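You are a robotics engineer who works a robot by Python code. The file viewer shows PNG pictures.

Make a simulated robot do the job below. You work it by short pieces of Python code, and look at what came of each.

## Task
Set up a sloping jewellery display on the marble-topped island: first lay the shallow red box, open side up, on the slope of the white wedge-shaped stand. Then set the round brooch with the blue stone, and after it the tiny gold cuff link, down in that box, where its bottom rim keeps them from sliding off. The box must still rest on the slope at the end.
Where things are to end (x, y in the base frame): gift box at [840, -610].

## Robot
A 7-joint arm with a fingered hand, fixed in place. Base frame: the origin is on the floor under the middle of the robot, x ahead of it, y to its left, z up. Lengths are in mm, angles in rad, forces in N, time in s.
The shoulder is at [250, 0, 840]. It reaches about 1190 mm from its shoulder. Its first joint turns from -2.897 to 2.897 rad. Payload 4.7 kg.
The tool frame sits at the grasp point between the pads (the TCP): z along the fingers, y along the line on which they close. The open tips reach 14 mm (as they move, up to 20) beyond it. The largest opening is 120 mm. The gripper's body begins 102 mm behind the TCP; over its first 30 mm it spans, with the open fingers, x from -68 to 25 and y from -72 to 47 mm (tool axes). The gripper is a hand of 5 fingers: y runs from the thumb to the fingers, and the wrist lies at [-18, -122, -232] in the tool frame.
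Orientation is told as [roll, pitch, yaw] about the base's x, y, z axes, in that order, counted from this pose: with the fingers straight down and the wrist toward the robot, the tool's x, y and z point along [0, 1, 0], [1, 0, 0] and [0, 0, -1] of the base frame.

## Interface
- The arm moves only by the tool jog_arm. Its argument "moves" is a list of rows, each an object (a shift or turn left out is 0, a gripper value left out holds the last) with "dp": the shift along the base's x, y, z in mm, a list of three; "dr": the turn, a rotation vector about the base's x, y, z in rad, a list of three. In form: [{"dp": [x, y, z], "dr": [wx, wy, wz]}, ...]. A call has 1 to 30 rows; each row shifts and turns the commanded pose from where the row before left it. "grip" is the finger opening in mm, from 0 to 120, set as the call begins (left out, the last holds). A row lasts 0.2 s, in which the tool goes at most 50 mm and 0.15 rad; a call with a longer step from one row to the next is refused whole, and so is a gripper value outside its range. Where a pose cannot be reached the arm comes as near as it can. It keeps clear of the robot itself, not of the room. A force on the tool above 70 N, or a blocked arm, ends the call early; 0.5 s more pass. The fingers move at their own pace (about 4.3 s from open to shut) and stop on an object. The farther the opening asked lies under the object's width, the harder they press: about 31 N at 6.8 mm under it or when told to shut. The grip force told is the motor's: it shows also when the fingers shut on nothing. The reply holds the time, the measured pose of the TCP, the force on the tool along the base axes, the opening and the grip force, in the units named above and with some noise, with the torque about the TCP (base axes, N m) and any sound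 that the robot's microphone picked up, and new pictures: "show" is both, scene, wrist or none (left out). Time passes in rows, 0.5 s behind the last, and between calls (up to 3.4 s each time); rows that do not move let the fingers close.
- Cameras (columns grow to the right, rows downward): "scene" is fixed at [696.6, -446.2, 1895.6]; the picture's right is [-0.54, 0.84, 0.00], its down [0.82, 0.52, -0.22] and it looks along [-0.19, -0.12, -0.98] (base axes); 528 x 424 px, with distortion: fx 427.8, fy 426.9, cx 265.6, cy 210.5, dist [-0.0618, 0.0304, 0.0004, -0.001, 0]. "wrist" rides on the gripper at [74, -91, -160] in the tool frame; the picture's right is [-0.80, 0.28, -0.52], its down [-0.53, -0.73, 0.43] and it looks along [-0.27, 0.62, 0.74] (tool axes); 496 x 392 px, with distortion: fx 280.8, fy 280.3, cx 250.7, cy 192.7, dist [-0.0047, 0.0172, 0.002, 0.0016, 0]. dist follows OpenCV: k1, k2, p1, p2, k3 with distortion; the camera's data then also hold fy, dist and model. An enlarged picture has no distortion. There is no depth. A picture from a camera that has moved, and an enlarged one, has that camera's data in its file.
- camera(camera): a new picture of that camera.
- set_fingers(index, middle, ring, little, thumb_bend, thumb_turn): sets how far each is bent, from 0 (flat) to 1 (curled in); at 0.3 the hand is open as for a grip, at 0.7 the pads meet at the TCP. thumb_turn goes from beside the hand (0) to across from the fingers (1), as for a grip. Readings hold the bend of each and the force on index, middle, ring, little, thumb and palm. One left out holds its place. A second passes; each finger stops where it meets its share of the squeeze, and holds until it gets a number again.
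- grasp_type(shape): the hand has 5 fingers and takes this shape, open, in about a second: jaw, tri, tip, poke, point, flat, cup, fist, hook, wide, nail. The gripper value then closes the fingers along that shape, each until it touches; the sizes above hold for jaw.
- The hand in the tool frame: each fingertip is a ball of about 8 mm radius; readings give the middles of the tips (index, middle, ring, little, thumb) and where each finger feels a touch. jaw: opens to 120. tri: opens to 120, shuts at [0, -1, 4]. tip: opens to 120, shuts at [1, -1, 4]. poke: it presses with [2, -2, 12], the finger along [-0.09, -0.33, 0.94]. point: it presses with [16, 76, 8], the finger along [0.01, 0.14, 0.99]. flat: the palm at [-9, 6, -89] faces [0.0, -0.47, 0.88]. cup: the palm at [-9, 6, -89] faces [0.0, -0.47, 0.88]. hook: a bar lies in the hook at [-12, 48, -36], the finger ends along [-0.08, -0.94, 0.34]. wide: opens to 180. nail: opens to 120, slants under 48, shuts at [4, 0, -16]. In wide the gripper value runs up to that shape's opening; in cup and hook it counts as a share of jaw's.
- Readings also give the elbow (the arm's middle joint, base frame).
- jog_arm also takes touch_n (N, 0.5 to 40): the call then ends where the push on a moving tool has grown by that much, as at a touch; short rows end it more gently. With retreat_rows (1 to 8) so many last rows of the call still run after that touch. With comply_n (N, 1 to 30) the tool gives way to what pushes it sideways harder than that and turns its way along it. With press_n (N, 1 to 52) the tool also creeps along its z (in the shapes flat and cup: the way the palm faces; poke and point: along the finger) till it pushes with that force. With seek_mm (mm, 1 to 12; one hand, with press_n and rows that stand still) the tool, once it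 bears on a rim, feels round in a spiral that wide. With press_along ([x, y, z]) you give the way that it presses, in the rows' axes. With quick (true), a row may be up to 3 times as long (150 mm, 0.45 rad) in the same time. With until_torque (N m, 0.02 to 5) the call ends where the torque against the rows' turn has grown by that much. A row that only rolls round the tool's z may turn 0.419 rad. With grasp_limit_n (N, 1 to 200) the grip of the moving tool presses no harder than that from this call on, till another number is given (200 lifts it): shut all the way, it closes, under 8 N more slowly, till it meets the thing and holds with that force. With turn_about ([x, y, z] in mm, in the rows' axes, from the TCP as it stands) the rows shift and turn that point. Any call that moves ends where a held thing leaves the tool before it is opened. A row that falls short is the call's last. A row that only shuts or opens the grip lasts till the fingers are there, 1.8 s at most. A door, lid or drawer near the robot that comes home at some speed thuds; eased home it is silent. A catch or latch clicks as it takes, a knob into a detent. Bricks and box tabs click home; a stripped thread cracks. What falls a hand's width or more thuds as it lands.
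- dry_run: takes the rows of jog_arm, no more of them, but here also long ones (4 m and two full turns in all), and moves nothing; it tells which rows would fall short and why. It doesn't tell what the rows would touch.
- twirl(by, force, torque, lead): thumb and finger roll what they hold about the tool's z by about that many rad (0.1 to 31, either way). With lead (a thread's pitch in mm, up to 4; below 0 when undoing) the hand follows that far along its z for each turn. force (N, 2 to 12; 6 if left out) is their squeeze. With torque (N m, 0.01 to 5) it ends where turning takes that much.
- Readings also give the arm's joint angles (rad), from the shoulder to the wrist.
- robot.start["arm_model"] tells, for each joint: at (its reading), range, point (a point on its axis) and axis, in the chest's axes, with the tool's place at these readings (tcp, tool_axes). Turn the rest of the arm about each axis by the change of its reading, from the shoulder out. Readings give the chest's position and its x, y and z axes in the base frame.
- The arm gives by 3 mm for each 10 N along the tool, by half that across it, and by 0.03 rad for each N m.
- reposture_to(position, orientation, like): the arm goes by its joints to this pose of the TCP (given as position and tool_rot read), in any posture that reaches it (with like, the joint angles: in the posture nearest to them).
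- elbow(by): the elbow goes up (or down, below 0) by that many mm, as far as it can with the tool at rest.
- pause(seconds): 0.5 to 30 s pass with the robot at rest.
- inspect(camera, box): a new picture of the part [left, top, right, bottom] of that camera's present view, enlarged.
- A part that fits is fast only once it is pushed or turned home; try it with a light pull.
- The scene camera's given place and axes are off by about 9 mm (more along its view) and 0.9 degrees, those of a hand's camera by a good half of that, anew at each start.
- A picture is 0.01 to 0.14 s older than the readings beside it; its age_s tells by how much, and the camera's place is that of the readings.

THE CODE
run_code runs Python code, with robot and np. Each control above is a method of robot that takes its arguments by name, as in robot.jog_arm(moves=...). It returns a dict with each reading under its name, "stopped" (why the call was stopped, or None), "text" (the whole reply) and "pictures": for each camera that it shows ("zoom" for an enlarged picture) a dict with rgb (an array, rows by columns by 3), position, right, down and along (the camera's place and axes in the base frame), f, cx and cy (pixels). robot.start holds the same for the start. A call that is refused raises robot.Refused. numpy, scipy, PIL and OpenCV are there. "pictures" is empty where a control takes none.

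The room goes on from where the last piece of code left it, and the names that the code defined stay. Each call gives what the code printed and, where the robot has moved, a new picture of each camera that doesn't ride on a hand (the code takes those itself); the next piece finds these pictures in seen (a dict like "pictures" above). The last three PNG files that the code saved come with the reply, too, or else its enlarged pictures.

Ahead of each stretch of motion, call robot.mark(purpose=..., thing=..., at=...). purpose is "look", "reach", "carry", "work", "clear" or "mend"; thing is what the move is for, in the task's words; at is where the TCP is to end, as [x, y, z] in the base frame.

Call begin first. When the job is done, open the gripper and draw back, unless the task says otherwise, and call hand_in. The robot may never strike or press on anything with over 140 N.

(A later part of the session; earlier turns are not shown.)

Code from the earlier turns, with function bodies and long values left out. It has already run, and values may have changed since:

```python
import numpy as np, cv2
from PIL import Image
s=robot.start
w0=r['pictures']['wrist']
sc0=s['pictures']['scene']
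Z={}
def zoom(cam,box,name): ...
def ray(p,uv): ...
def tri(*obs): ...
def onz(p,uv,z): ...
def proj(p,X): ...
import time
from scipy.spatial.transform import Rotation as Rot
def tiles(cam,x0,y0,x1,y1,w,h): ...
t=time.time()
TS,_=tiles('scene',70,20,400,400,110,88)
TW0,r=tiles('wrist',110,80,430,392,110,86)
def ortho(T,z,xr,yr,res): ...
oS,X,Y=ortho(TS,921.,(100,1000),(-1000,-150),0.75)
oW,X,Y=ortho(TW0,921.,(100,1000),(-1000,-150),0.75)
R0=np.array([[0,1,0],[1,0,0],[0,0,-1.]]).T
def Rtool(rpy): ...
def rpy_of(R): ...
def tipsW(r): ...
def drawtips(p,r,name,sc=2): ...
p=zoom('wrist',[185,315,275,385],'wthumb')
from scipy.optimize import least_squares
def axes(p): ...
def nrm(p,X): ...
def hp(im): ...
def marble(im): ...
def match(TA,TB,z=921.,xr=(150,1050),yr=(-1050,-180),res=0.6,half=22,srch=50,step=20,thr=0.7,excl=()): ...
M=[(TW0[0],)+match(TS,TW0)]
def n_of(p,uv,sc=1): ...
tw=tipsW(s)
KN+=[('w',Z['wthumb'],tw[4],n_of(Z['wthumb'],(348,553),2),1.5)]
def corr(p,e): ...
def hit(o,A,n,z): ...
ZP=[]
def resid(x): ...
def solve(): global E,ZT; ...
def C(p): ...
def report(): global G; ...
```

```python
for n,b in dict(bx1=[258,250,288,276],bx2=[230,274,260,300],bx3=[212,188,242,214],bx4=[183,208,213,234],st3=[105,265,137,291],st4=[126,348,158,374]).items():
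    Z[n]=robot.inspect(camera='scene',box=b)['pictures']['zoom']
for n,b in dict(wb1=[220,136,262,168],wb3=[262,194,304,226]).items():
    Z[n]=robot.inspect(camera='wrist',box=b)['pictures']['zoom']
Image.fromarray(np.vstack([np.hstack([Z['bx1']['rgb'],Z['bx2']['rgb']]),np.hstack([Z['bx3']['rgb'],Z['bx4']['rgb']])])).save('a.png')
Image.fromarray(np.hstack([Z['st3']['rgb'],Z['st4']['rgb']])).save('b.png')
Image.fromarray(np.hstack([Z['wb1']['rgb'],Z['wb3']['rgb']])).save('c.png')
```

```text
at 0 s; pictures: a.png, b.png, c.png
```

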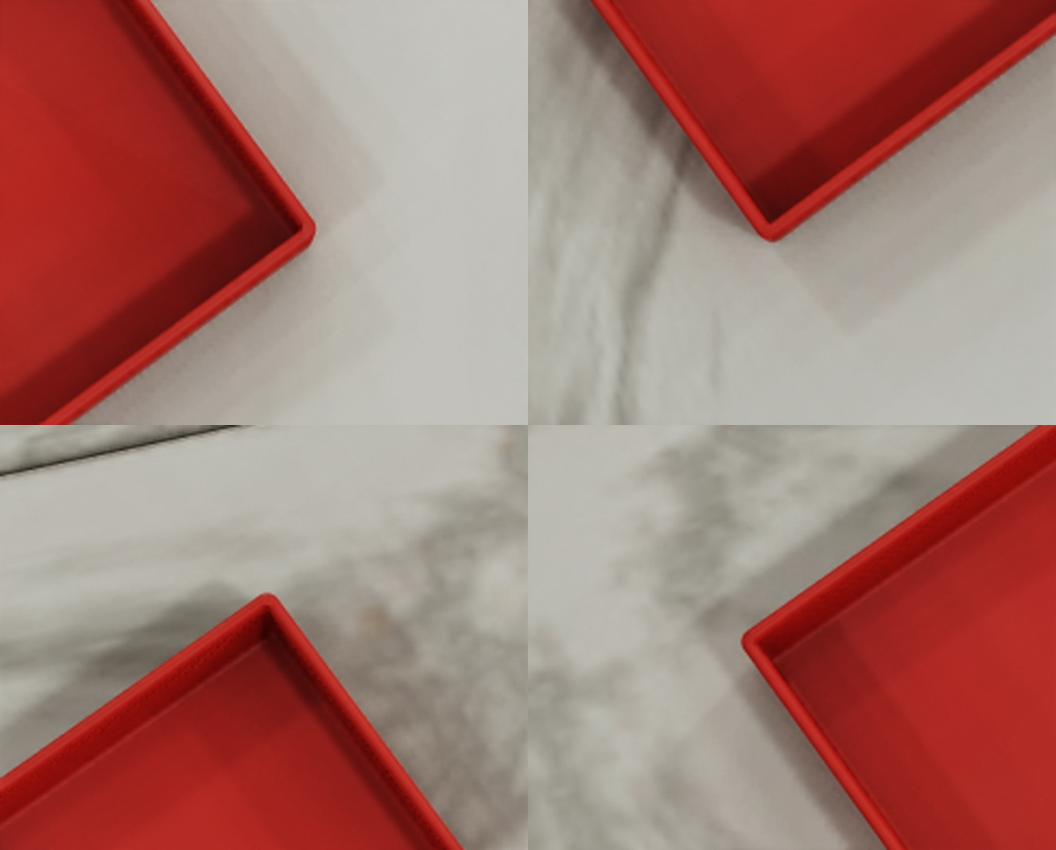

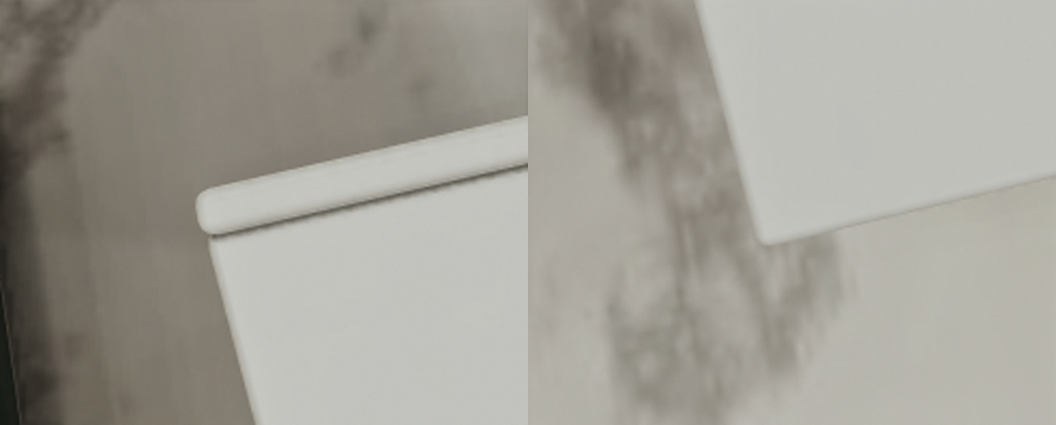

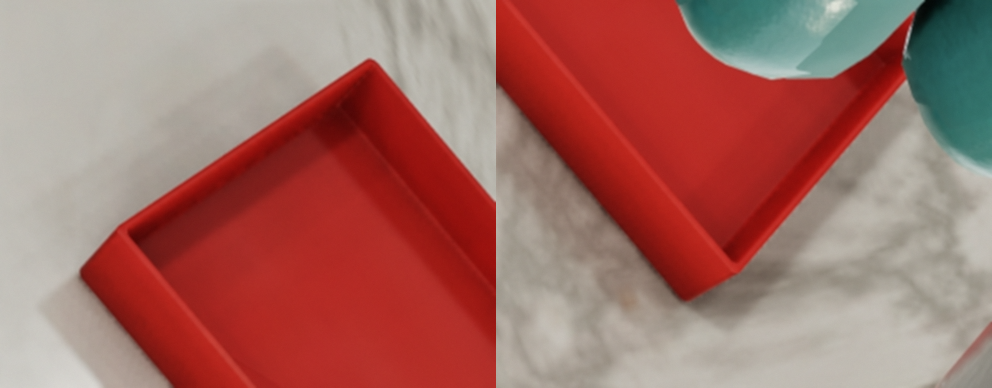

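```python
def geom():
    global BC,BU,BH,SL,SR,SU,SLOPE,SC,BR,CF
    c=[tri((C(Z['bx1']),(308,229)),(C(Z['wb1']),(124,230))),tri((C(Z['bx2']),(771-528,231)),(C(Z['wb1']),(370,63))),tri((C(Z['bx3']),(268,600-425)),(C(Z['wb3']),(735-496,268)))]
    print(c)
    BH=np.mean([a[0][2] for a in c])
    P=np.array([onz(C(Z[n]),uv,BH) for n,uv in [('bx1',(308,229)),('bx2',(243,231)),('bx4',(222,216)),('bx3',(268,175))]])
    BC=P.mean(0);BU=(P[0]+P[1]-P[2]-P[3])/2;L=np.linalg.norm(BU);BU/=L
    print('box',P,'centre',BC,'L',L,'W',np.linalg.norm(P[0]-P[1]),np.linalg.norm(P[2]-P[3]),'ang',np.degrees(np.arctan2(BU[1],BU[0])),'h',BH-ZT)
    SL,e1=tri((C(Z['st2']),(558/2,590/2)),(C(Z['wstand']),(212/2,132/2)))
    SR,e2=tri((C(Z['st4']),(762-528,245)),(C(Z['wstand']),(522/2,156/2)))
    b1,e3=tri((C(Z['st2']),(683/2,492/2)),(C(Z['wstand']),(42/2,327/2)))
    print('low',SL,SR,e1,e2,np.linalg.norm(SL-SR),'base',b1)
    b2=onz(C(Z['st1']),(690/2,328/2),b1[2]);print('base hi',b2,np.linalg.norm(b1-b2))
    SU=(b1-b2)/np.linalg.norm(b1-b2);print('dir',np.degrees(np.arctan2(SU[1],SU[0])),'from low edge',np.degrees(np.arctan2(*(SR-SL)[[1,0]]))+90)
    n=np.array([SU[1],-SU[0],0])
    def onplane(p,uv,P0,n):
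        o,d=ray(p,uv);return o+d*((P0-o)@n)/(d@n)
    HL=onplane(C(Z['st1']),(408/2,288/2),SL,n);HR=onplane(C(Z['st3']),(208,238),SR,n);WT=onplane(C(Z['st1']),(380/2,212/2),SL,n)
    print('high',HL,HR,'wall top',WT)
    for a,b in((HL,SL),(HR,SR)): print('slope',np.degrees(np.arctan2(a[2]-b[2],np.linalg.norm((a-b)[:2]))),np.linalg.norm(a-b))
    SC=(HL+HR+SL+SR)/4;print('slope centre',SC)
    p=C(Z['brooch']);BR=onz(p,(263,211),ZT+3);print('brooch',BR,np.linalg.norm(onz(p,(175,211),ZT+3)-onz(p,(351,211),ZT+3)),np.linalg.norm(onz(p,(263,129),ZT+3)-onz(p,(263,293),ZT+3)))
    for h in (6,9,12): print(h,onz(p,(256,197),ZT+h),onz(p,(260,205.5),ZT+h))
    p=C(Z['cuff']);Q=np.array([onz(p,uv,ZT+2.5) for uv in [(241,173),(308,187),(293,253),(226,237)]]);CF=Q.mean(0);print('cuff',Q,CF,np.linalg.norm(Q-np.roll(Q,1,0),axis=1))
    a=tri((p,(276,163)),(C(Z['wcuff']),(274,223)));b=tri((p,(262,232)),(C(Z['wcuff']),(274,168)));print('bar',a,b,np.degrees(np.arctan2(*(b[0]-a[0])[[1,0]])),np.degrees(np.arctan2(*(Q[2]+Q[3]-Q[0]-Q[1])[[1,0]])))
geom()
```

```text
[(array([ 607.979, -465.193,  931.305]), [0.3, 0.3]), (array([ 690.401, -496.692,  930.544]), [0.2, 0.2]), (array([ 540.918, -638.072,  930.825]), [0.3, 0.3])]
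box [[ 607.986 -464.934  930.891]
 [ 690.446 -496.443  930.891]
 [ 623.771 -669.579  930.891]
 [ 541.025 -637.814  930.891]] centre [ 615.807 -567.192  930.891] L 185.46265460899681 W 88.27503565687383 88.63372585111625 ang 68.88286014609568 h 16.964714022765975
low [ 861.18  -522.638  977.587] [ 928.692 -588.995  978.226] [0.3, 0.3] [0.4, 0.4] 94.66561712735479 base [ 859.87  -523.444  919.185]
base hi [ 738.399 -645.38   919.185] 172.11539863764148
dir 45.10952949699676 from low edge 45.49403588051196
high [ 742.321 -641.952 1032.306] [ 810.142 -707.999 1036.915] wall top [ 738.53  -645.758 1037.673]
slope 17.99937850352029 177.0797512679365
slope 19.25877924724066 177.93366293414994
slope centre [ 835.584 -615.396 1006.258]
brooch [ 442.154 -859.648  916.927] 40.5322061096556 40.65642550744564
6 [ 440.977 -861.71   919.927] [ 442.204 -859.731  919.927]
9 [ 441.775 -860.424  922.927] [ 442.997 -858.451  922.927]
12 [ 442.572 -859.138  925.927] [ 443.791 -857.172  925.927]
cuff [[ 437.355 -568.655  916.427]
 [ 432.106 -554.48   916.427]
 [ 446.694 -549.296  916.427]
 [ 451.547 -563.665  916.427]] [ 441.926 -559.024  916.427] [15.044 15.115 15.483 15.167]
bar (array([ 434.703, -561.999,  929.22 ]), [0.2, 0.2]) (array([ 449.332, -556.636,  928.65 ]), [0.4, 0.4]) 20.132462796618295 19.469913129182316
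at 0 s; pictures: none, as the robot has not moved
```

```python
from scipy.spatial.transform import Slerp
from scipy.interpolate import CubicSpline
last=s
def Ryaw(a): return Rot.from_euler('z',a).as_matrix()@R0
def rows_from(P,Rs):
    return [dict(dp=[float(v) for v in P[i+1]-P[i]],dr=[float(v) for v in Rot.from_matrix(Rs[i+1]@Rs[i].T).as_rotvec()]) for i in range(len(P)-1)]
def cur(): return np.array(last['position'],float),Rtool(last['tool_rot'])
def path(ctrl,R1,v=35,w=0.10,rspan=(0,1),start=None,nmin=2):
    # Bezier curve through control points, eased speed; v = top mm per row
    p0,Ra=start or cur();Cp=np.array([p0]+[np.array(c,float) for c in ctrl])
    t=np.linspace(0,1,400);Q=np.repeat(Cp[None],400,0)
    while Q.shape[1]>1: Q=Q[:,:-1]*(1-t)[:,None,None]+Q[:,1:]*t[:,None,None]
    Q=Q[:,0];sl=np.r_[0,np.cumsum(np.linalg.norm(np.diff(Q,axis=0),axis=1))];L=sl[-1]
    rv=Rot.from_matrix(R1@Ra.T).as_rotvec()
    for n in range(nmin,31):
        u=(np.arange(n)+.5)/n;sp=np.sin(np.pi*u)**0.7;f=np.r_[0,np.cumsum(sp)]/sp.sum()
        g=np.clip((f-rspan[0])/(rspan[1]-rspan[0]),0,1)
        if rspan!=(0,1): g=0.5*g+0.5*g*g*(3-2*g)
        if np.diff(f).max()*L<=v and np.diff(g).max()*np.linalg.norm(rv)<=w: break
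    P=np.stack([np.interp(f*L,sl,Q[:,k]) for k in range(3)],1)
    Rs=[Rot.from_rotvec(rv*x).as_matrix()@Ra for x in g]
    return rows_from(P,Rs),P,Rs
def jog(rows,**k):
    global last
    last=robot.jog_arm(moves=rows,**k);print(last['text']);return last
ang=np.radians(45.3);SU=np.array([np.cos(ang),np.sin(ang),0]);SV=np.array([SU[1],-SU[0],0])
def Rslope(sl): return Rot.from_rotvec(-SV*np.radians(sl)).as_matrix()@Ryaw(ang-np.pi/2)
RS=Rslope(18.3);print(RS,rpy_of(RS))
RB=Ryaw(np.arctan2(BU[1],BU[0])-np.pi/2)
p0,Ra=cur()
P=[p0,np.r_[BC[:2],1000],np.r_[BC[:2],934],np.r_[BC[:2],1060],np.array([860,-590,1080.]),np.array([846,-605,1023.]),np.array([860,-590,1100.]),np.r_[BR[:2],1000],np.r_[BR[:2],915],np.r_[BR[:2],1100],np.array([900,-550,1080.]),np.array([895,-555,985.]),np.array([900,-550,1080.]),np.r_[CF[:2],1000],np.r_[CF[:2],915]]
RY=Ryaw(-0.78)
Rs=[Ra,RB,RB,RB,RS,RS,RS,RY,RY,RY,RS,RS,RS,Ryaw(np.radians(-70)),Ryaw(np.radians(-70))]
print(robot.dry_run(moves=rows_from(P,Rs))['text'])
```

```text
[[ 0.668  0.711 -0.221]
 [ 0.675 -0.703 -0.223]
 [-0.314 -0.    -0.949]] [-0.319  0.    -0.78 ]
would fall short: row 9 (row 9: the arm is stretched; short by 6.0 mm and 0.0 rad; another posture of the arm reaches the last pose)
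fingertips at the last pose, as now bent (base frame): [[471.0, -618.0, 911.0], [453.0, -625.0, 910.0], [434.0, -633.0, 915.0], [417.0, -637.0, 937.0], [418.0, -492.0, 911.0]]
at 0 s; pictures: scene
```

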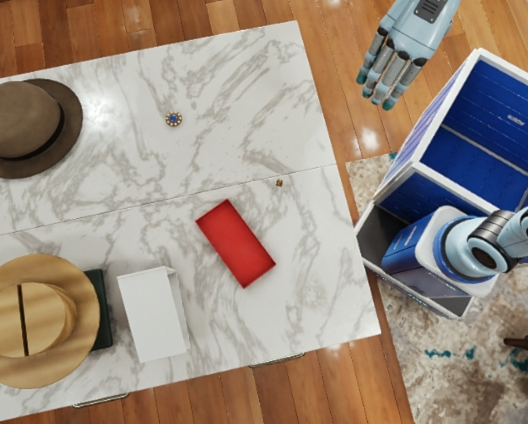

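```python
GB=np.r_[(BC+5*BU)[:2],ZT+20]
robot.mark(purpose='reach',thing='shallow red box',at=[float(v) for v in GB])
rows,P,Rs=path([[540,-540,1150],GB+[0,0,140],GB+[0,0,55]],RB,v=45)
print(len(rows))
r=jog(rows,grip=114,show='wrist')
Image.fromarray(r['pictures']['wrist']['rgb']).resize((992,784),Image.LANCZOS).save('w.png')
```

```text
16
time_s: 4.6
position: [617.7, -559.3, 989.0]
tool_rot: [-0.002, -0.001, -0.367]
ft_force: [-0.5, 0.1, -0.9]
ft_torque: [0.01, 0.0, -0.01]
grip_width: 111.7
gripper_force: 0.1
shape: jaw
bend: [0.32, 0.32, 0.32, 0.34, 0.34, 0.98]
finger forces: [0.0, 0.1, 0.0, 0.1, 0.0, 0.0]
fingertips: [[7.2, 66.5, 4.2], [-13.3, 66.0, 5.2], [-32.9, 65.8, 0.5], [-51.0, 62.7, -19.3], [0.4, -65.6, 3.2]]
joint angles: [1.14, 0.096, 0.208, 1.536, 0.578, 0.876, -1.054]
elbow: [307.0, -126.4, 1302.4]
joints allow a turn about the tool's z of: [2.967, -1.571]
chest position: [257.8, -13.1, 842.2]
chest axes: [[1.0, 0.0001, -0.0083], [0.0, 0.9999, 0.0147], [0.0083, -0.0147, 0.9999]]
at 5 s; pictures: scene, w.png
```

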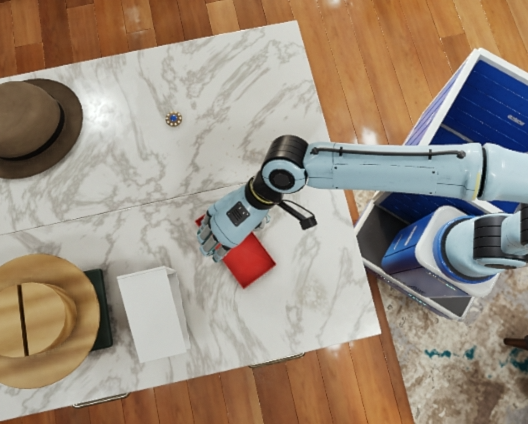

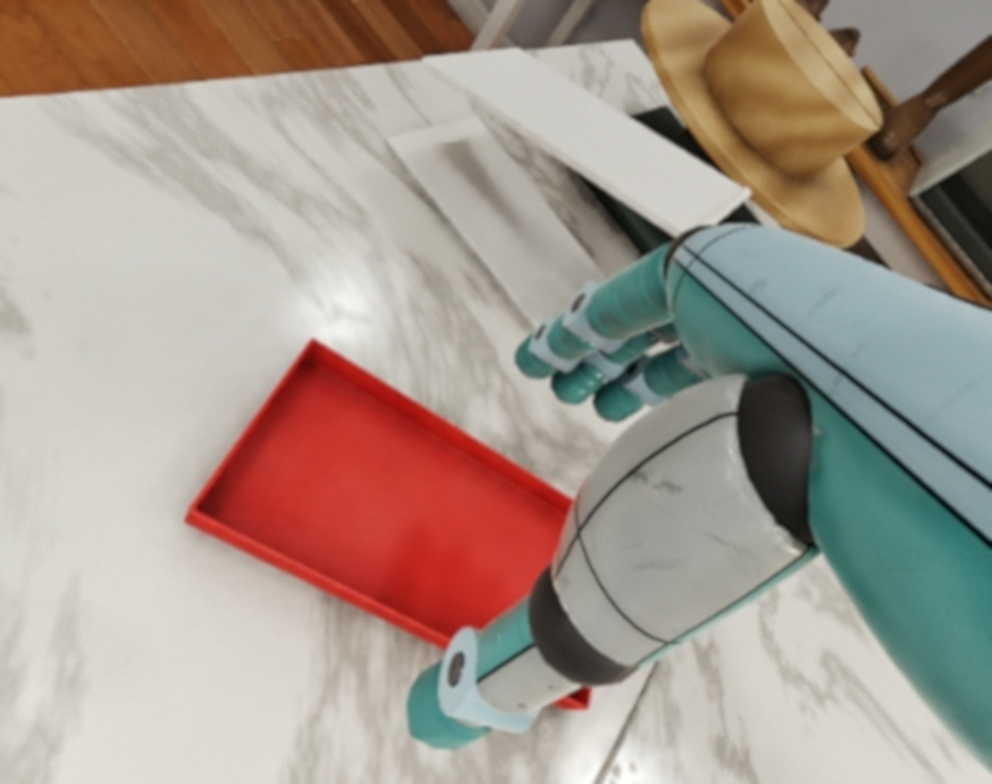

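```python
TW1,_=tiles('wrist',0,20,496,392,130,102)
M.append((TW1[0],)+match(TS,TW1,z=ZT,xr=(400,950),yr=(-800,-300),res=0.5,srch=60))
solve();geom()
Z['w1hi']=robot.inspect(camera='wrist',box=[325,80,385,125])['pictures']['zoom']
Z['w1lo']=robot.inspect(camera='wrist',box=[185,10,275,80])['pictures']['zoom']
for n in ['w1hi','w1lo']:
    Image.fromarray(Z[n]['rgb']).resize((992,776),Image.LANCZOS).save(n+'.png')
p=C(robot.inspect(camera='scene',box=[180,205,250,275])['pictures']['zoom']);drawtips(p,last,'stips')
```

```text
matches 139 131 mean shift [-10.32  -11.994   0.   ]
cost 142.10553218887364 1200
scene [-9.817  6.949 -5.014 -0.01   0.013  0.003] [1.656 1.34  1.603 0.001 0.002 0.002]
wrist [-1.802  0.25  -5.298 -0.008 -0.002 -0.001] [0.762 0.931 1.092 0.001 0.001 0.002]
z 902.5911697441115 1.2499394619477922
[[-0.339  0.535  0.132 -0.001  0.    -0.   ]
 [ 0.295 -0.371 -0.43  -0.    -0.     0.   ]]
[(array([ 617.824, -466.34 ,  920.551]), [0.3, 0.3]), (array([ 702.736, -499.072,  919.73 ]), [0.3, 0.3]), (array([ 548.14 , -644.475,  920.042]), [0.3, 0.3])]
box [[ 617.832 -466.063  920.108]
 [ 702.786 -498.797  920.108]
 [ 633.512 -677.21   920.108]
 [ 548.257 -644.195  920.108]] centre [ 625.597 -571.566  920.108] L 191.31327092579605 W 91.04214298068709 91.42453481815086 ang 68.72259065162552 h 17.516637551097574
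low [ 878.813 -526.322  968.178] [ 948.312 -594.993  968.752] [0.4, 0.4] [0.4, 0.4] 97.7048110309318 base [ 877.494 -527.18   907.891]
base hi [ 751.836 -652.62   907.891] 177.5535579896814
dir 44.95040850519358 from low edge 45.34357461194088
high [ 755.865 -649.057 1024.299] [ 825.672 -717.421 1029.118] wall top [ 751.94  -652.976 1029.816]
slope 17.90278901426124 182.5645868078855
slope 19.205895692117583 183.50268791479473
slope centre [ 852.166 -621.948  997.587]
brooch [ 445.572 -872.859  905.591] 41.828505322332894 41.95185935968927
6 [ 444.324 -875.021  908.591] [ 445.596 -872.983  908.591]
9 [ 445.125 -873.735  911.591] [ 446.392 -871.702  911.591]
12 [ 445.925 -872.448  914.591] [ 447.189 -870.422  914.591]
cuff [[ 441.53  -572.574  905.091]
 [ 436.16  -557.937  905.091]
 [ 451.222 -552.631  905.091]
 [ 456.183 -567.468  905.091]] [ 446.274 -562.652  905.091] [15.517 15.591 15.969 15.644]
bar (array([ 438.834, -565.695,  918.4  ]), [0.2, 0.2]) (array([ 453.939, -560.205,  917.813]), [0.5, 0.5]) 19.974909701387514 19.310943959515814
stips [553.629 659.33 ]
stips [489.369 565.241]
stips [423.336 472.83 ]
stips [364.071 364.101]
stips [1130.854  188.954]
at 5 s; pictures: w1hi.png, w1lo.png, stips.png
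```

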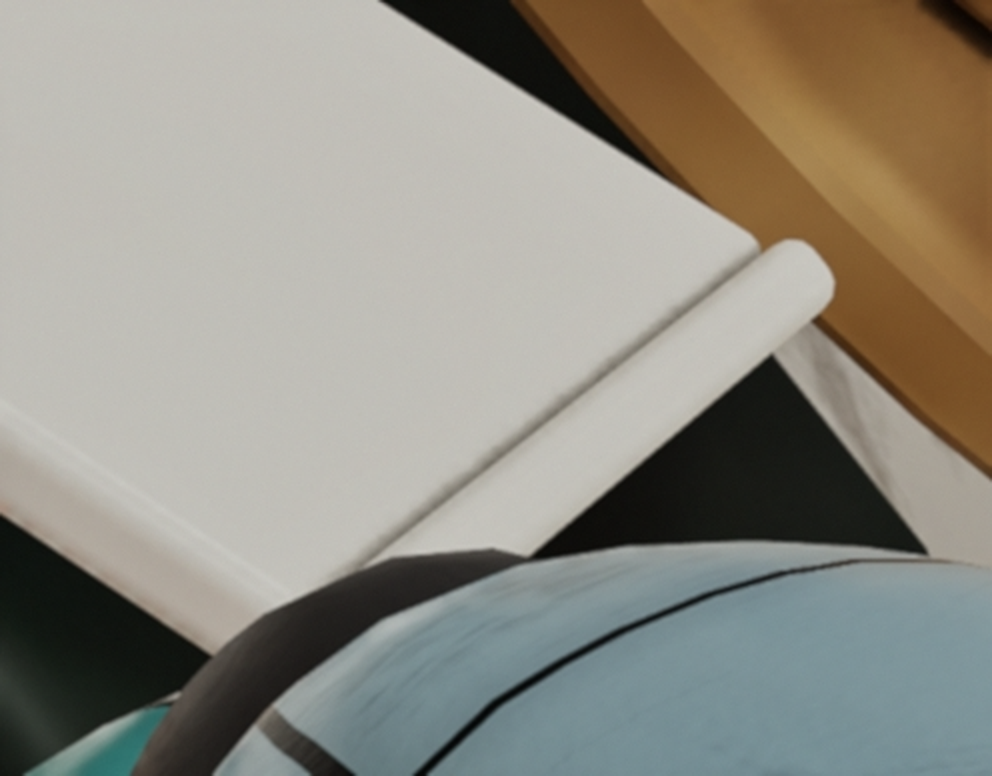

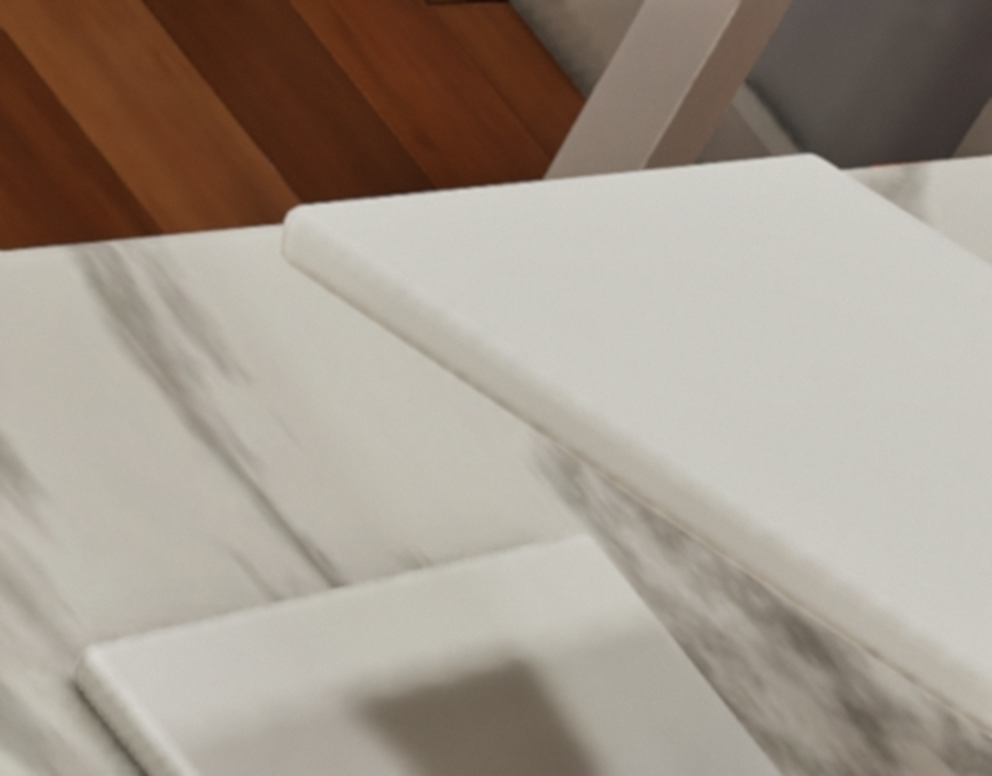

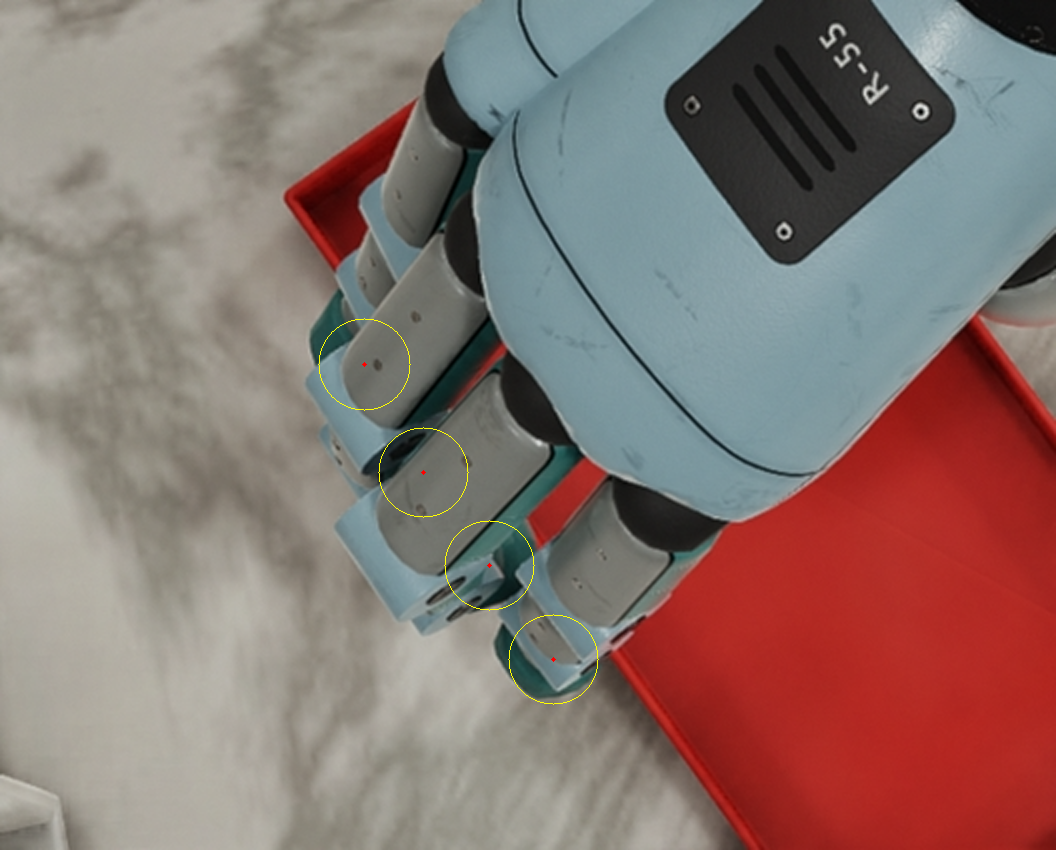

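```python
print([t['position'] for t in TW1[:3]],TW1[-1]['position'],last['pictures']['wrist']['position'],TW1[0]['age_s'],last['pictures']['wrist']['age_s'])
rr=robot.camera(camera='wrist');print(rr['text'],rr.keys());print({a:b for a,b in rr['pictures']['wrist'].items() if a!='rgb'})
for r_,p in((s,w0),(last,TW1[0])):
    R=Rtool(r_['tool_rot']);print((p['position']-r_['position'])@R,(R.T@axes(p)).T.ravel())
f=resid(E);print(f[:12],f[-16:])
print(repr(sc0['right'].tolist()),repr(TW1[0]['right'].tolist()))
print(tri((C(Z['st2']),(558/2,590/2)),(C(Z['wstand']),(212/2,132/2)),(C(Z['w1lo']),(297/2,208/2))))
print(tri((C(Z['st4']),(762-528,245)),(C(Z['wstand']),(522/2,156/2)),(C(Z['w1lo']),(812/2,154/2))))
print(tri((C(Z['st2']),(683/2,492/2)),(C(Z['wstand']),(42/2,327/2)),(C(Z['w1lo']),(90/2,650/2))))
print(tri((C(Z['st3']),(209,240)),(C(Z['w1hi']),(756/2,240/2))))
print(tri((C(Z['st3']),(199,212)),(C(Z['w1hi']),(815/2,252/2))))
```

```text
[array([ 558.6, -458.8, 1149.4]), array([ 558.6, -458.8, 1149.4]), array([ 558.6, -458.8, 1149.4])] [ 558.6 -458.8 1149.4] [ 558.6 -458.8 1149.4] 0.047 0.047
taken dict_keys(['stopped', 'text', 'taken', 'pictures'])
{'position': array([ 558.6, -458.8, 1149.4]), 'right': array([-0.03 , -0.849,  0.528]), 'down': array([-0.875, -0.233, -0.424]), 'along': array([ 0.483, -0.474, -0.736]), 'f': 280.8, 'cx': 250.7, 'cy': 192.7, 'fy': 280.3, 'dist': array([-0.005,  0.017,  0.002,  0.002,  0.   ]), 'model': 'radial', 'age_s': 0.047}
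[  75.289  -89.347 -161.122] [-0.804  0.276 -0.526 -0.531 -0.733  0.426 -0.268  0.622  0.736]
[  72.28   -91.065 -160.636] [-0.804  0.277 -0.526 -0.531 -0.734  0.424 -0.268  0.62   0.737]
[-1.963  1.39  -0.627 -1.121  1.401  0.287 -0.601  0.083 -1.325 -1.564 -0.409 -0.173] [-0.183 -0.957  0.673 -1.22   0.199 -0.809  0.447  0.113 -0.127  0.889 -0.494  0.704 -0.465  0.795  0.934 -3.308]
[-0.5376, 0.8432, 0.0] [-0.0296, -0.8489, 0.5278]
(array([ 878.751, -526.395,  968.392]), [0.5, 0.3, 0.2])
(array([ 948.418, -594.993,  968.475]), [0.4, 0.5, 0.2])
(array([ 877.457, -527.306,  907.984]), [1.0, 0.7, 0.3])
(array([ 826.486, -718.535, 1024.449]), [0.1, 0.1])
(array([ 823.921, -720.923, 1027.168]), [0.1, 0.1])
at 5 s; pictures: none, as the robot has not moved
```

```python
KN[-1]=('w',Z['wthumb'],tw[4],n_of(Z['wthumb'],(378,522),2),1.5)
Z['stips1']=robot.inspect(camera='scene',box=[180,205,250,275])['pictures']['zoom']
r1=last
KN.append(('s',Z['stips1'],tipsW(last)[0],n_of(Z['stips1'],(542,652),2),1.5))
def resid(x):
    es,ew,z=x[:6],x[6:12],x[12]
    out=[es[:3]/[5,5,9],es[3:]/0.009,ew[:3]/[3,3,5],ew[3:]/0.005]
    o,A=corr(sc0,es)
    for k,(p,na,nb) in enumerate(M):
        ek=x[13+6*k:19+6*k]
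        o2,A2=corr(p,ew+ek);out+=[ek[:3]/PN,ek[3:]/0.002]
        out.append(((hit(o,A,na,z)-hit(o2,A2,nb,z))[:,:2]/(0.25*max(1,np.sqrt(len(na)/60)))).ravel())
    for c,p,X,n,sg in KN:
        o2,A2=corr(p,es if c=='s' else ew);q=(X-o2)@A2
        out.append((q[:2]-n*q[2])/sg)
    for zz,sg in ZP: out.append([(z-zz)/sg])
    return np.concatenate(out)
PN=1.0
solve();geom();f=resid(E);print(f[:12],f[-18:])
p,R=cur();print('box in tool',(BC-p)@R)
```

```text
cost 171.7690806549723 1202
scene [-8.965  6.963 -3.725 -0.01   0.013 -0.   ] [1.558 1.236 2.102 0.001 0.002 0.002]
wrist [-2.085  0.817 -5.266 -0.006 -0.003 -0.003] [0.791 0.942 1.22  0.002 0.002 0.002]
z 903.0164926659216 1.6661163414284728
[[-0.317  1.034  0.171 -0.001  0.001 -0.001]
 [ 0.088 -0.418 -1.401 -0.001 -0.001  0.   ]]
[(array([ 616.677, -465.208,  920.908]), [0.3, 0.3]), (array([ 701.548, -497.632,  920.116]), [0.2, 0.2]), (array([ 547.639, -643.239,  920.409]), [0.3, 0.3])]
box [[ 616.684 -464.939  920.478]
 [ 701.595 -497.37   920.478]
 [ 632.964 -675.656  920.478]
 [ 547.754 -642.964  920.478]] centre [ 624.749 -570.232  920.478] L 190.97220114255114 W 90.89400111535717 91.26670669010589 ang 68.88997074132116 h 17.461170612648516
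low [ 877.401 -524.324  968.54 ] [ 946.92  -592.642  969.184] [0.3, 0.3] [0.4, 0.4] 97.4712517719103 base [ 876.037 -525.154  908.404]
base hi [ 750.987 -650.722  908.404] 177.21355308424427
dir 45.11845774594749 from low edge 45.49954236285227
high [ 755.058 -647.174 1024.907] [ 824.898 -715.169 1029.641] wall top [ 751.156 -651.092 1030.438]
slope 18.009878775735217 182.31049209002975
slope 19.270462732206088 183.18658052951
slope centre [ 851.069 -619.827  998.068]
brooch [ 445.937 -871.459  906.016] 41.7412167158884 41.8754078566782
6 [ 444.702 -873.621  909.016] [ 445.965 -871.583  909.016]
9 [ 445.5   -872.334  912.016] [ 446.759 -870.302  912.016]
12 [ 446.299 -871.048  915.016] [ 447.554 -869.022  915.016]
cuff [[ 440.966 -571.777  905.516]
 [ 435.558 -557.18   905.516]
 [ 450.582 -551.839  905.516]
 [ 455.582 -566.635  905.516]] [ 445.672 -561.858  905.516] [15.494 15.566 15.945 15.618]
bar (array([ 438.257, -564.918,  918.77 ]), [0.2, 0.2]) (array([ 453.321, -559.394,  918.182]), [0.4, 0.4]) 20.140205338791766 19.477719057956392
[-1.793  1.393 -0.414 -1.104  1.444 -0.053 -0.695  0.272 -1.053 -1.268 -0.68  -0.551] [-0.304 -0.728  0.553 -1.024  0.083 -0.65   0.351  0.229  0.189  0.798 -0.181  0.632 -0.151  0.745  0.109 -2.429  0.246  0.855]
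box in tool [-7.538 10.434 68.548]
at 5 s; pictures: 074_zoom.png
```

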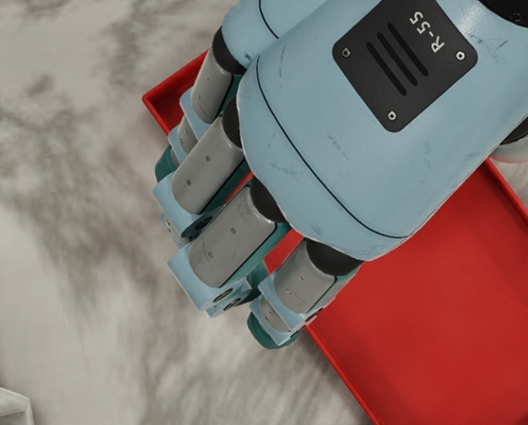

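```python
GB=np.r_[(BC+5*BU)[:2],ZT+18.5]
robot.mark(purpose='reach',thing='shallow red box',at=[float(v) for v in GB])
rows,P,Rs=path([GB+[0,0,50],GB+[0,0,35],GB],RB,v=14)
print(len(rows),GB)
r=jog(rows,touch_n=4,show='wrist')
Image.fromarray(r['pictures']['wrist']['rgb']).resize((992,784),Image.LANCZOS).save('w.png')
```

```text
7 [ 626.55  -565.568  921.516]
time_s: 7.9
position: [626.6, -566.0, 920.4]
tool_rot: [-0.002, -0.001, -0.367]
ft_force: [-1.1, -0.3, 0.8]
ft_torque: [0.01, 0.01, 0.0]
grip_width: 111.7
gripper_force: 0.0
shape: jaw
bend: [0.32, 0.32, 0.32, 0.34, 0.34, 0.98]
finger forces: [0.0, 0.0, 0.0, 0.0, 0.0, 0.0]
fingertips: [[7.2, 66.5, 4.2], [-13.3, 66.0, 5.2], [-32.9, 65.8, 0.5], [-51.0, 62.7, -19.3], [0.4, -65.6, 3.2]]
joint angles: [1.129, 0.119, 0.278, 1.576, 0.644, 0.763, -1.148]
elbow: [319.9, -146.0, 1290.3]
joints allow a turn about the tool's z of: [0.524, -1.92]
chest position: [257.8, -13.1, 842.2]
chest axes: [[1.0, 0.0001, -0.0083], [0.0, 0.9999, 0.0148], [0.0083, -0.0148, 0.9999]]
at 8 s; pictures: scene, w.png
```

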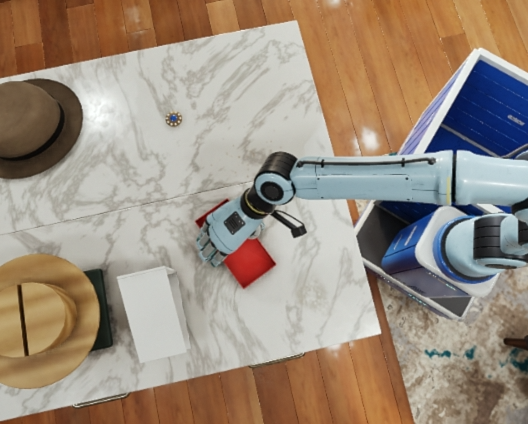

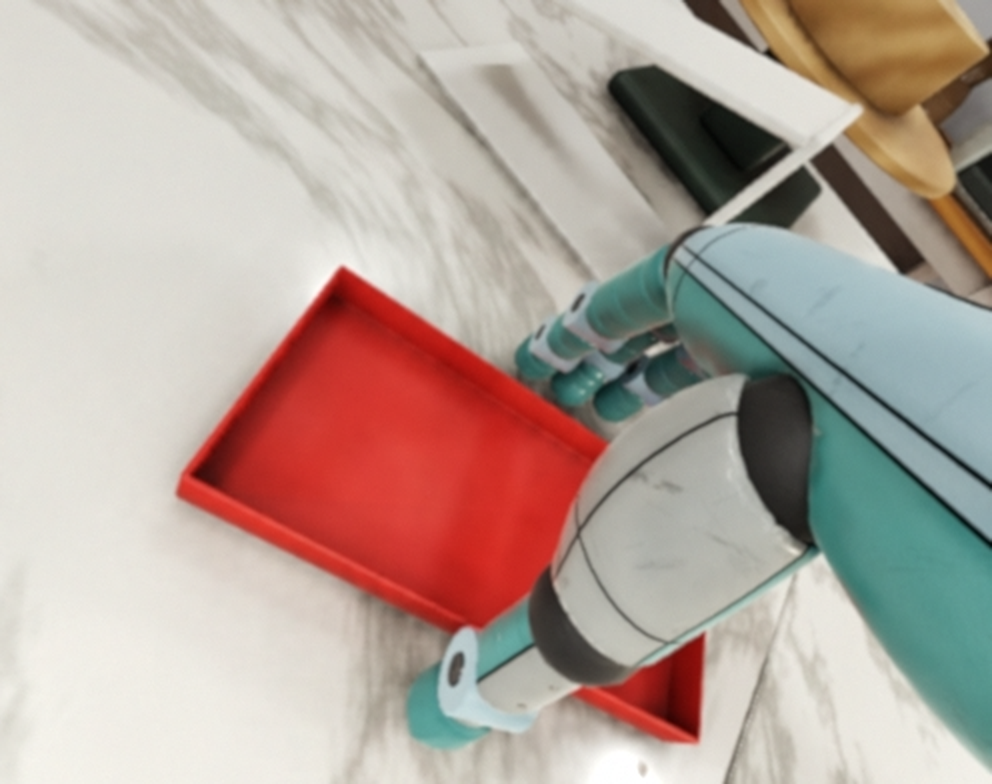

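```python
r2=last
TW2,_=tiles('wrist',0,0,496,392,130,102)
M.append((TW2[0],)+match(TS,TW2,z=ZT,xr=(400,950),yr=(-800,-300),res=0.5,srch=60))
solve();geom()
p,R=cur();print('box in tool',(BC-p)@R,(TW2[0]['position']-p)@R)
print(tipsW(last))
def boxpts(c,Rb,L=193.6,W=93.8,H=17.8):
    return np.array([c+Rb@[a*L/2,b*W/2,h*H] for h in(0,1) for a,b in((1,1),(1,-1),(-1,-1),(-1,1))])
def drawbox(p,P,name,sc=2,r=None):
    im=cv2.resize(p['rgb'],None,fx=sc,fy=sc,interpolation=cv2.INTER_CUBIC);uv=np.round((proj(p,P)+.5)*sc-.5).astype(int)
    for i in range(4):
        for a,b in((i,(i+1)%4),(4+i,4+(i+1)%4),(i,i+4)): cv2.line(im,tuple(map(int,uv[a])),tuple(map(int,uv[b])),(0,255,0),1)
    if r is not None:
        for t,rd in zip(tipsW(r),[8,8,8,8,10]):
            u=(proj(p,t)[0]+.5)*sc-.5;cv2.circle(im,(int(u[0]),int(u[1])),int(rd*p['f']/((t-p['position'])@p['along'])*sc),(255,255,0),1)
    Image.fromarray(im).save(name+'.png')
drawbox(C(last['pictures']['wrist']),boxpts(BC,RB),'w',r=last)
```

```text
matches 79 70 mean shift [-16.933  -9.421   0.   ]
cost 197.59027402778304 1348
scene [-9.174  6.993 -4.086 -0.01   0.013 -0.001] [1.507 1.194 1.936 0.001 0.001 0.002]
wrist [-2.158  0.896 -5.419 -0.006 -0.003 -0.003] [0.758 0.912 1.171 0.002 0.001 0.002]
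z 902.8803902304784 1.5228307856306331
[[-0.276  0.972  0.22  -0.001  0.    -0.001]
 [ 0.076 -0.587 -1.2   -0.001 -0.001  0.   ]
 [-0.026  0.324 -0.296  0.     0.001  0.   ]]
[(array([ 616.831, -465.145,  920.778]), [0.3, 0.3]), (array([ 701.745, -497.577,  919.987]), [0.2, 0.2]), (array([ 547.778, -643.259,  920.277]), [0.3, 0.3])]
box [[ 616.837 -464.878  920.347]
 [ 701.792 -497.319  920.347]
 [ 633.143 -675.687  920.347]
 [ 547.891 -642.988  920.347]] centre [ 624.916 -570.218  920.347] L 191.05566803346304 W 90.93797108909295 91.30763771877328 ang 68.89417425987762 h 17.466927617769215
low [ 877.684 -524.27   968.437] [ 947.235 -592.61   969.089] [0.3, 0.3] [0.4, 0.4] 97.50997519377509 base [ 876.317 -525.093  908.279]
base hi [ 751.216 -650.73   908.279] 177.2990195471151
dir 45.122494559073466 from low edge 45.50332379619563
high [ 755.286 -647.192 1024.883] [ 825.158 -715.211 1029.602] wall top [ 751.383 -651.113 1030.42 ]
slope 18.024882202893195 182.42026485314585
slope 19.277643691249523 183.29042723387664
slope centre [ 851.341 -619.821  998.003]
brooch [ 446.055 -871.57   905.88 ] 41.75656103557762 41.89027983554981
6 [ 444.82  -873.734  908.88 ] [ 446.083 -871.695  908.88 ]
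9 [ 445.618 -872.448  911.88 ] [ 446.878 -870.416  911.88 ]
12 [ 446.417 -871.162  914.88 ] [ 447.672 -869.136  914.88 ]
cuff [[ 441.047 -571.775  905.38 ]
 [ 435.635 -557.172  905.38 ]
 [ 450.665 -551.827  905.38 ]
 [ 455.669 -566.63   905.38 ]] [ 445.754 -561.851  905.38 ] [15.501 15.573 15.953 15.626]
bar (array([ 438.337, -564.914,  918.64 ]), [0.2, 0.2]) (array([ 453.407, -559.385,  918.052]), [0.4, 0.4]) 20.144530704666376 19.481501081591574
box in tool [-4.542 -0.059  0.062] [  73.125  -90.532 -162.037]
[[ 691.256 -583.15   916.252]
 [ 683.434 -602.108  915.293]
 [ 676.213 -620.32   920.032]
 [ 666.821 -636.059  939.865]
 [ 565.513 -542.095  917.134]]
at 8 s; pictures: w.png
```

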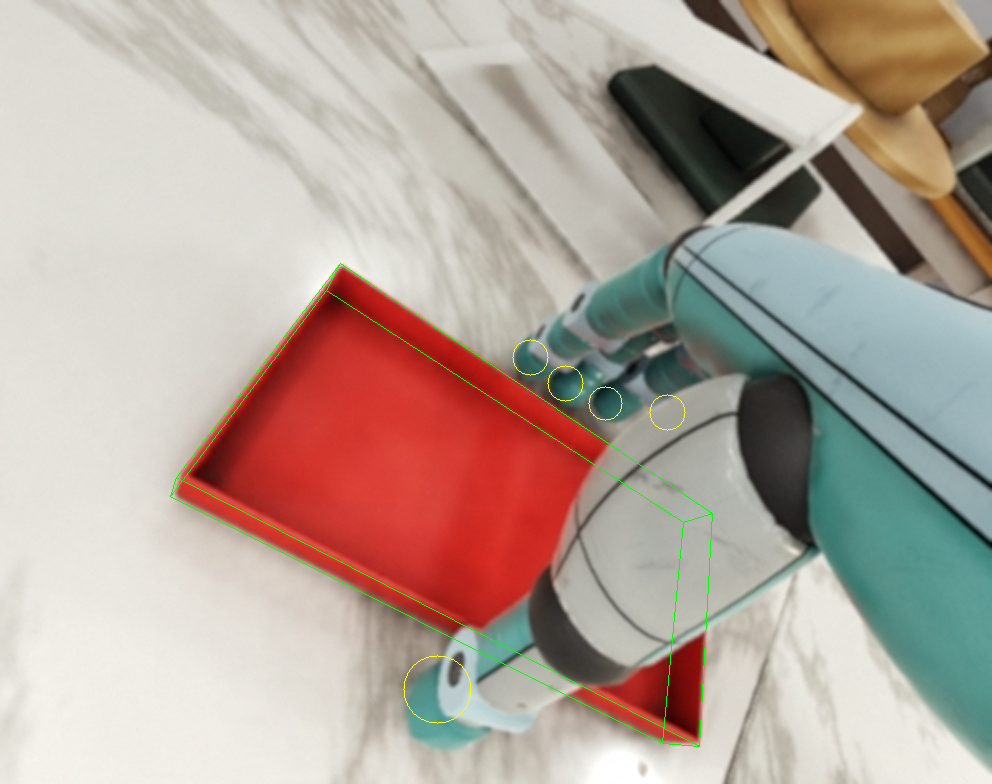

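```python
robot.mark(purpose='reach',thing='shallow red box',at=[float(v) for v in GB])
r=jog([dict(dp=[0,0,0])]*3,grip=82,grasp_limit_n=10,show='wrist')
drawbox(C(last['pictures']['wrist']),boxpts(BC,RB),'w',r=last)
```

```text
time_s: 9.4
position: [626.5, -566.1, 920.4]
tool_rot: [-0.002, -0.001, -0.367]
ft_force: [0.0, -0.8, -0.5]
mean force: [-0.08, 0.23, -0.01]
ft_torque: [-0.04, 0.01, -0.03]
grip_width: 89.2
gripper_force: 9.9
shape: jaw
bend: [0.4, 0.39, 0.41, 0.44, 0.41, 0.99]
finger forces: [4.7, 2.3, 1.9, 0.0, 8.8, 0.0]
fingertips: [[7.0, 54.1, 4.9], [-12.6, 54.2, 4.1], [-33.1, 53.0, 0.8], [-50.2, 48.3, -13.8], [-0.1, -53.4, 3.5]]
touch: [[7.1, 46.7, 4.2], [-12.6, 46.8, 4.9], [-33.4, 47.1, 3.9], -, [-0.1, -45.1, 4.8]]
joint angles: [1.129, 0.119, 0.278, 1.578, 0.644, 0.761, -1.148]
elbow: [319.9, -146.0, 1290.3]
joints allow a turn about the tool's z of: [0.524, -1.92]
chest position: [257.8, -13.1, 842.2]
chest axes: [[1.0, 0.0001, -0.0083], [0.0, 0.9999, 0.0148], [0.0083, -0.0148, 0.9999]]
at 9 s; pictures: scene, w.png
```

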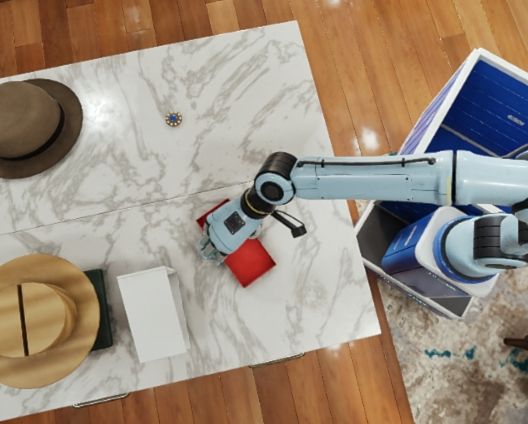

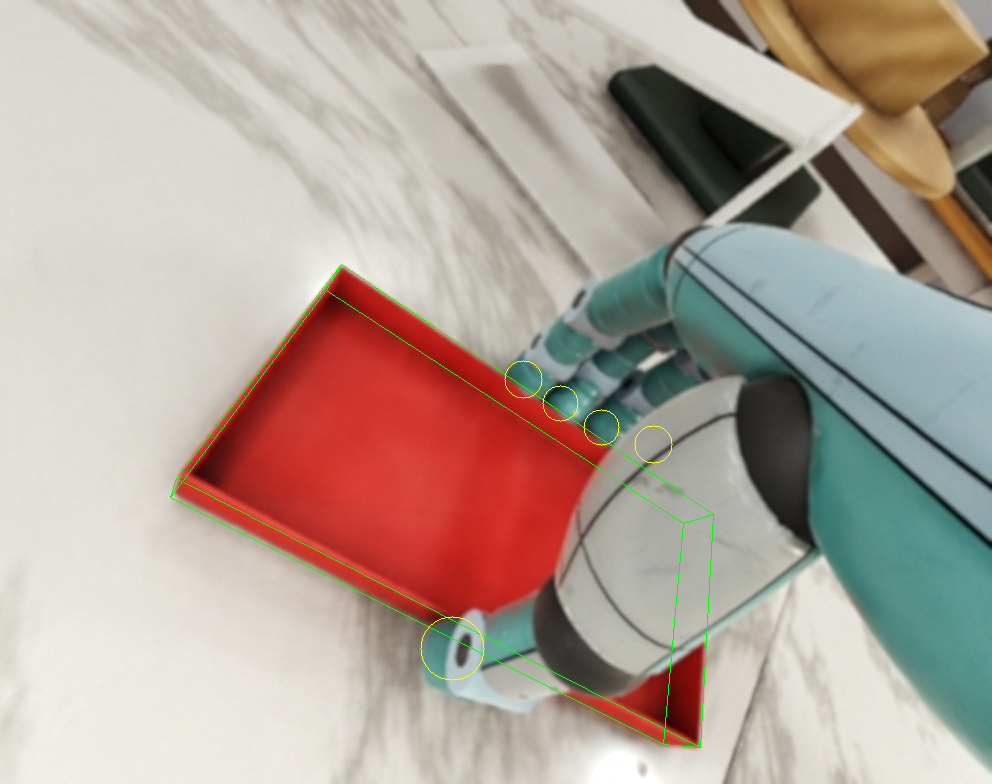

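```python
r3=last
for n,b in dict(g1=[240,160,330,235],g2=[190,290,290,370]).items():
    Z[n]=robot.inspect(camera='wrist',box=b)['pictures']['zoom']
    drawbox(C(Z[n]),boxpts(BC,RB),n,r=last)
```

```text
at 9 s; pictures: g1.png, g2.png
```

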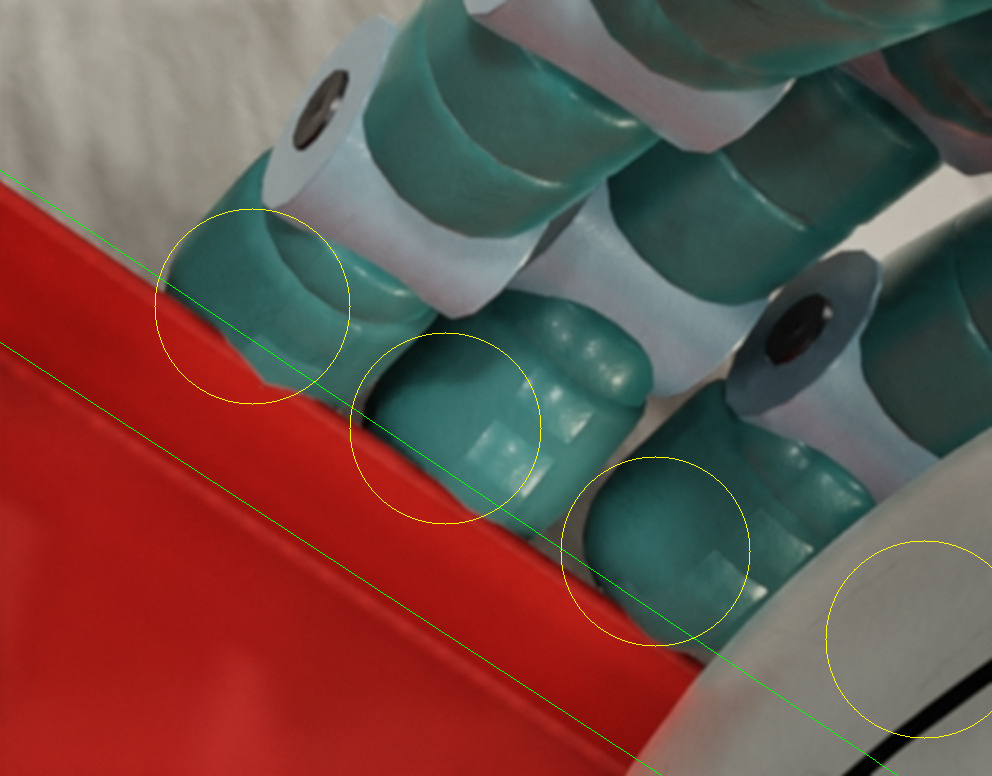

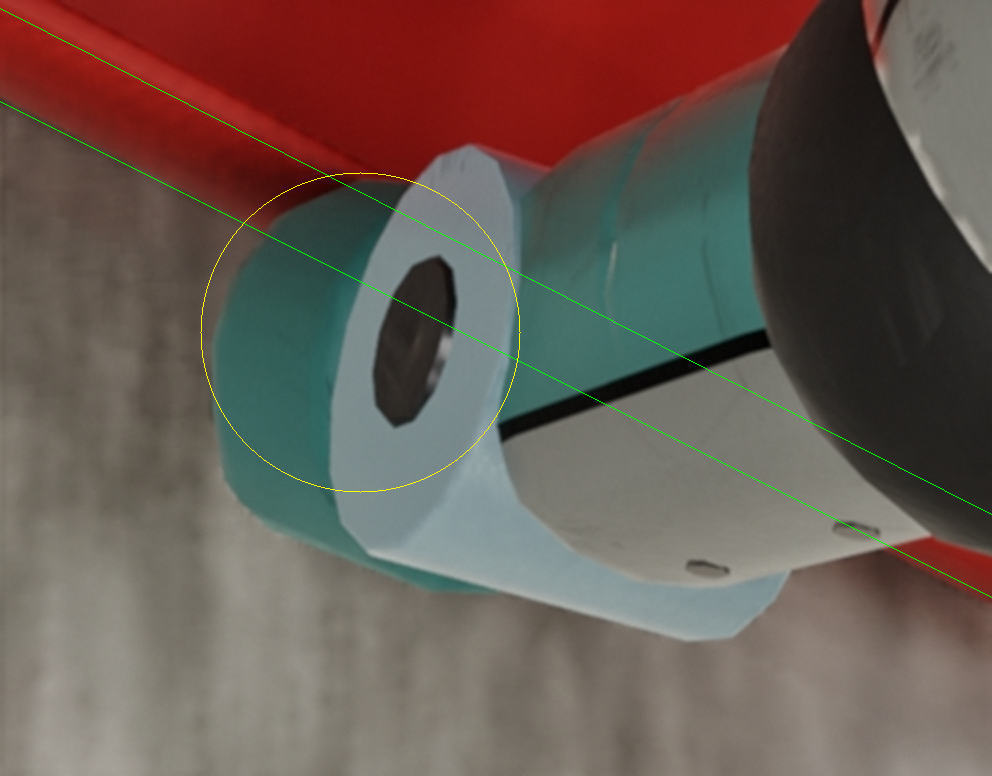

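```python
GB=np.array([626.6,-566.0,914.4])
robot.mark(purpose='mend',thing='shallow red box',at=[float(v) for v in GB])
r=jog([dict(dp=[0,0,0]),dict(dp=[0,0,-3]),dict(dp=[0,0,-3])],grip=98,touch_n=4)
if r['stopped'] is None:
    r=jog([dict(dp=[0,0,0])]*3,grip=82,grasp_limit_n=10,show='wrist')
    drawbox(C(last['pictures']['wrist']),boxpts(BC,RB),'w',r=last)
```

```text
time_s: 11.4
position: [626.1, -567.0, 913.9]
tool_rot: [-0.002, -0.001, -0.367]
ft_force: [0.7, 0.0, -0.4]
ft_torque: [0.01, 0.02, 0.0]
grip_width: 97.5
gripper_force: 0.0
shape: jaw
bend: [0.37, 0.37, 0.38, 0.39, 0.38, 0.98]
finger forces: [0.1, 0.1, 0.0, 0.0, 0.0, 0.0]
fingertips: [[7.2, 56.8, 6.0], [-12.1, 57.5, 4.9], [-32.9, 57.3, 0.3], [-49.0, 56.9, -17.1], [-0.3, -58.4, 2.9]]
joint angles: [1.131, 0.12, 0.284, 1.581, 0.653, 0.752, -1.161]
elbow: [319.8, -149.3, 1287.3]
joints allow a turn about the tool's z of: [0.524, -1.92]
chest position: [257.8, -13.1, 842.2]
chest axes: [[1.0, 0.0001, -0.0083], [0.0, 0.9999, 0.0148], [0.0083, -0.0148, 0.9999]]
time_s: 12.8
position: [626.3, -566.5, 914.1]
tool_rot: [-0.002, -0.001, -0.367]
ft_force: [0.0, 0.5, -0.6]
mean force: [0.05, -0.21, -0.15]
ft_torque: [0.02, 0.0, 0.01]
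grip_width: 90.9
gripper_force: 9.8
shape: jaw
bend: [0.4, 0.4, 0.41, 0.44, 0.4, 0.99]
finger forces: [4.0, 1.9, 2.0, 0.0, 8.1, 0.1]
fingertips: [[6.9, 52.9, 4.8], [-13.2, 54.3, 5.1], [-32.6, 53.8, -0.2], [-50.0, 48.8, -14.3], [1.2, -52.5, 4.5]]
touch: [[7.3, 47.5, 5.3], [-13.3, 47.3, 5.7], [-32.7, 47.0, 0.4], -, [0.3, -46.2, 3.8]]
joint angles: [1.131, 0.12, 0.284, 1.581, 0.653, 0.754, -1.159]
elbow: [319.7, -152.5, 1295.3]
joints allow a turn about the tool's z of: [0.524, -1.92]
chest position: [257.8, -13.1, 842.2]
chest axes: [[1.0, 0.0001, -0.0083], [0.0, 0.9999, 0.0148], [0.0083, -0.0148, 0.9999]]
at 13 s; pictures: scene, w.png
```

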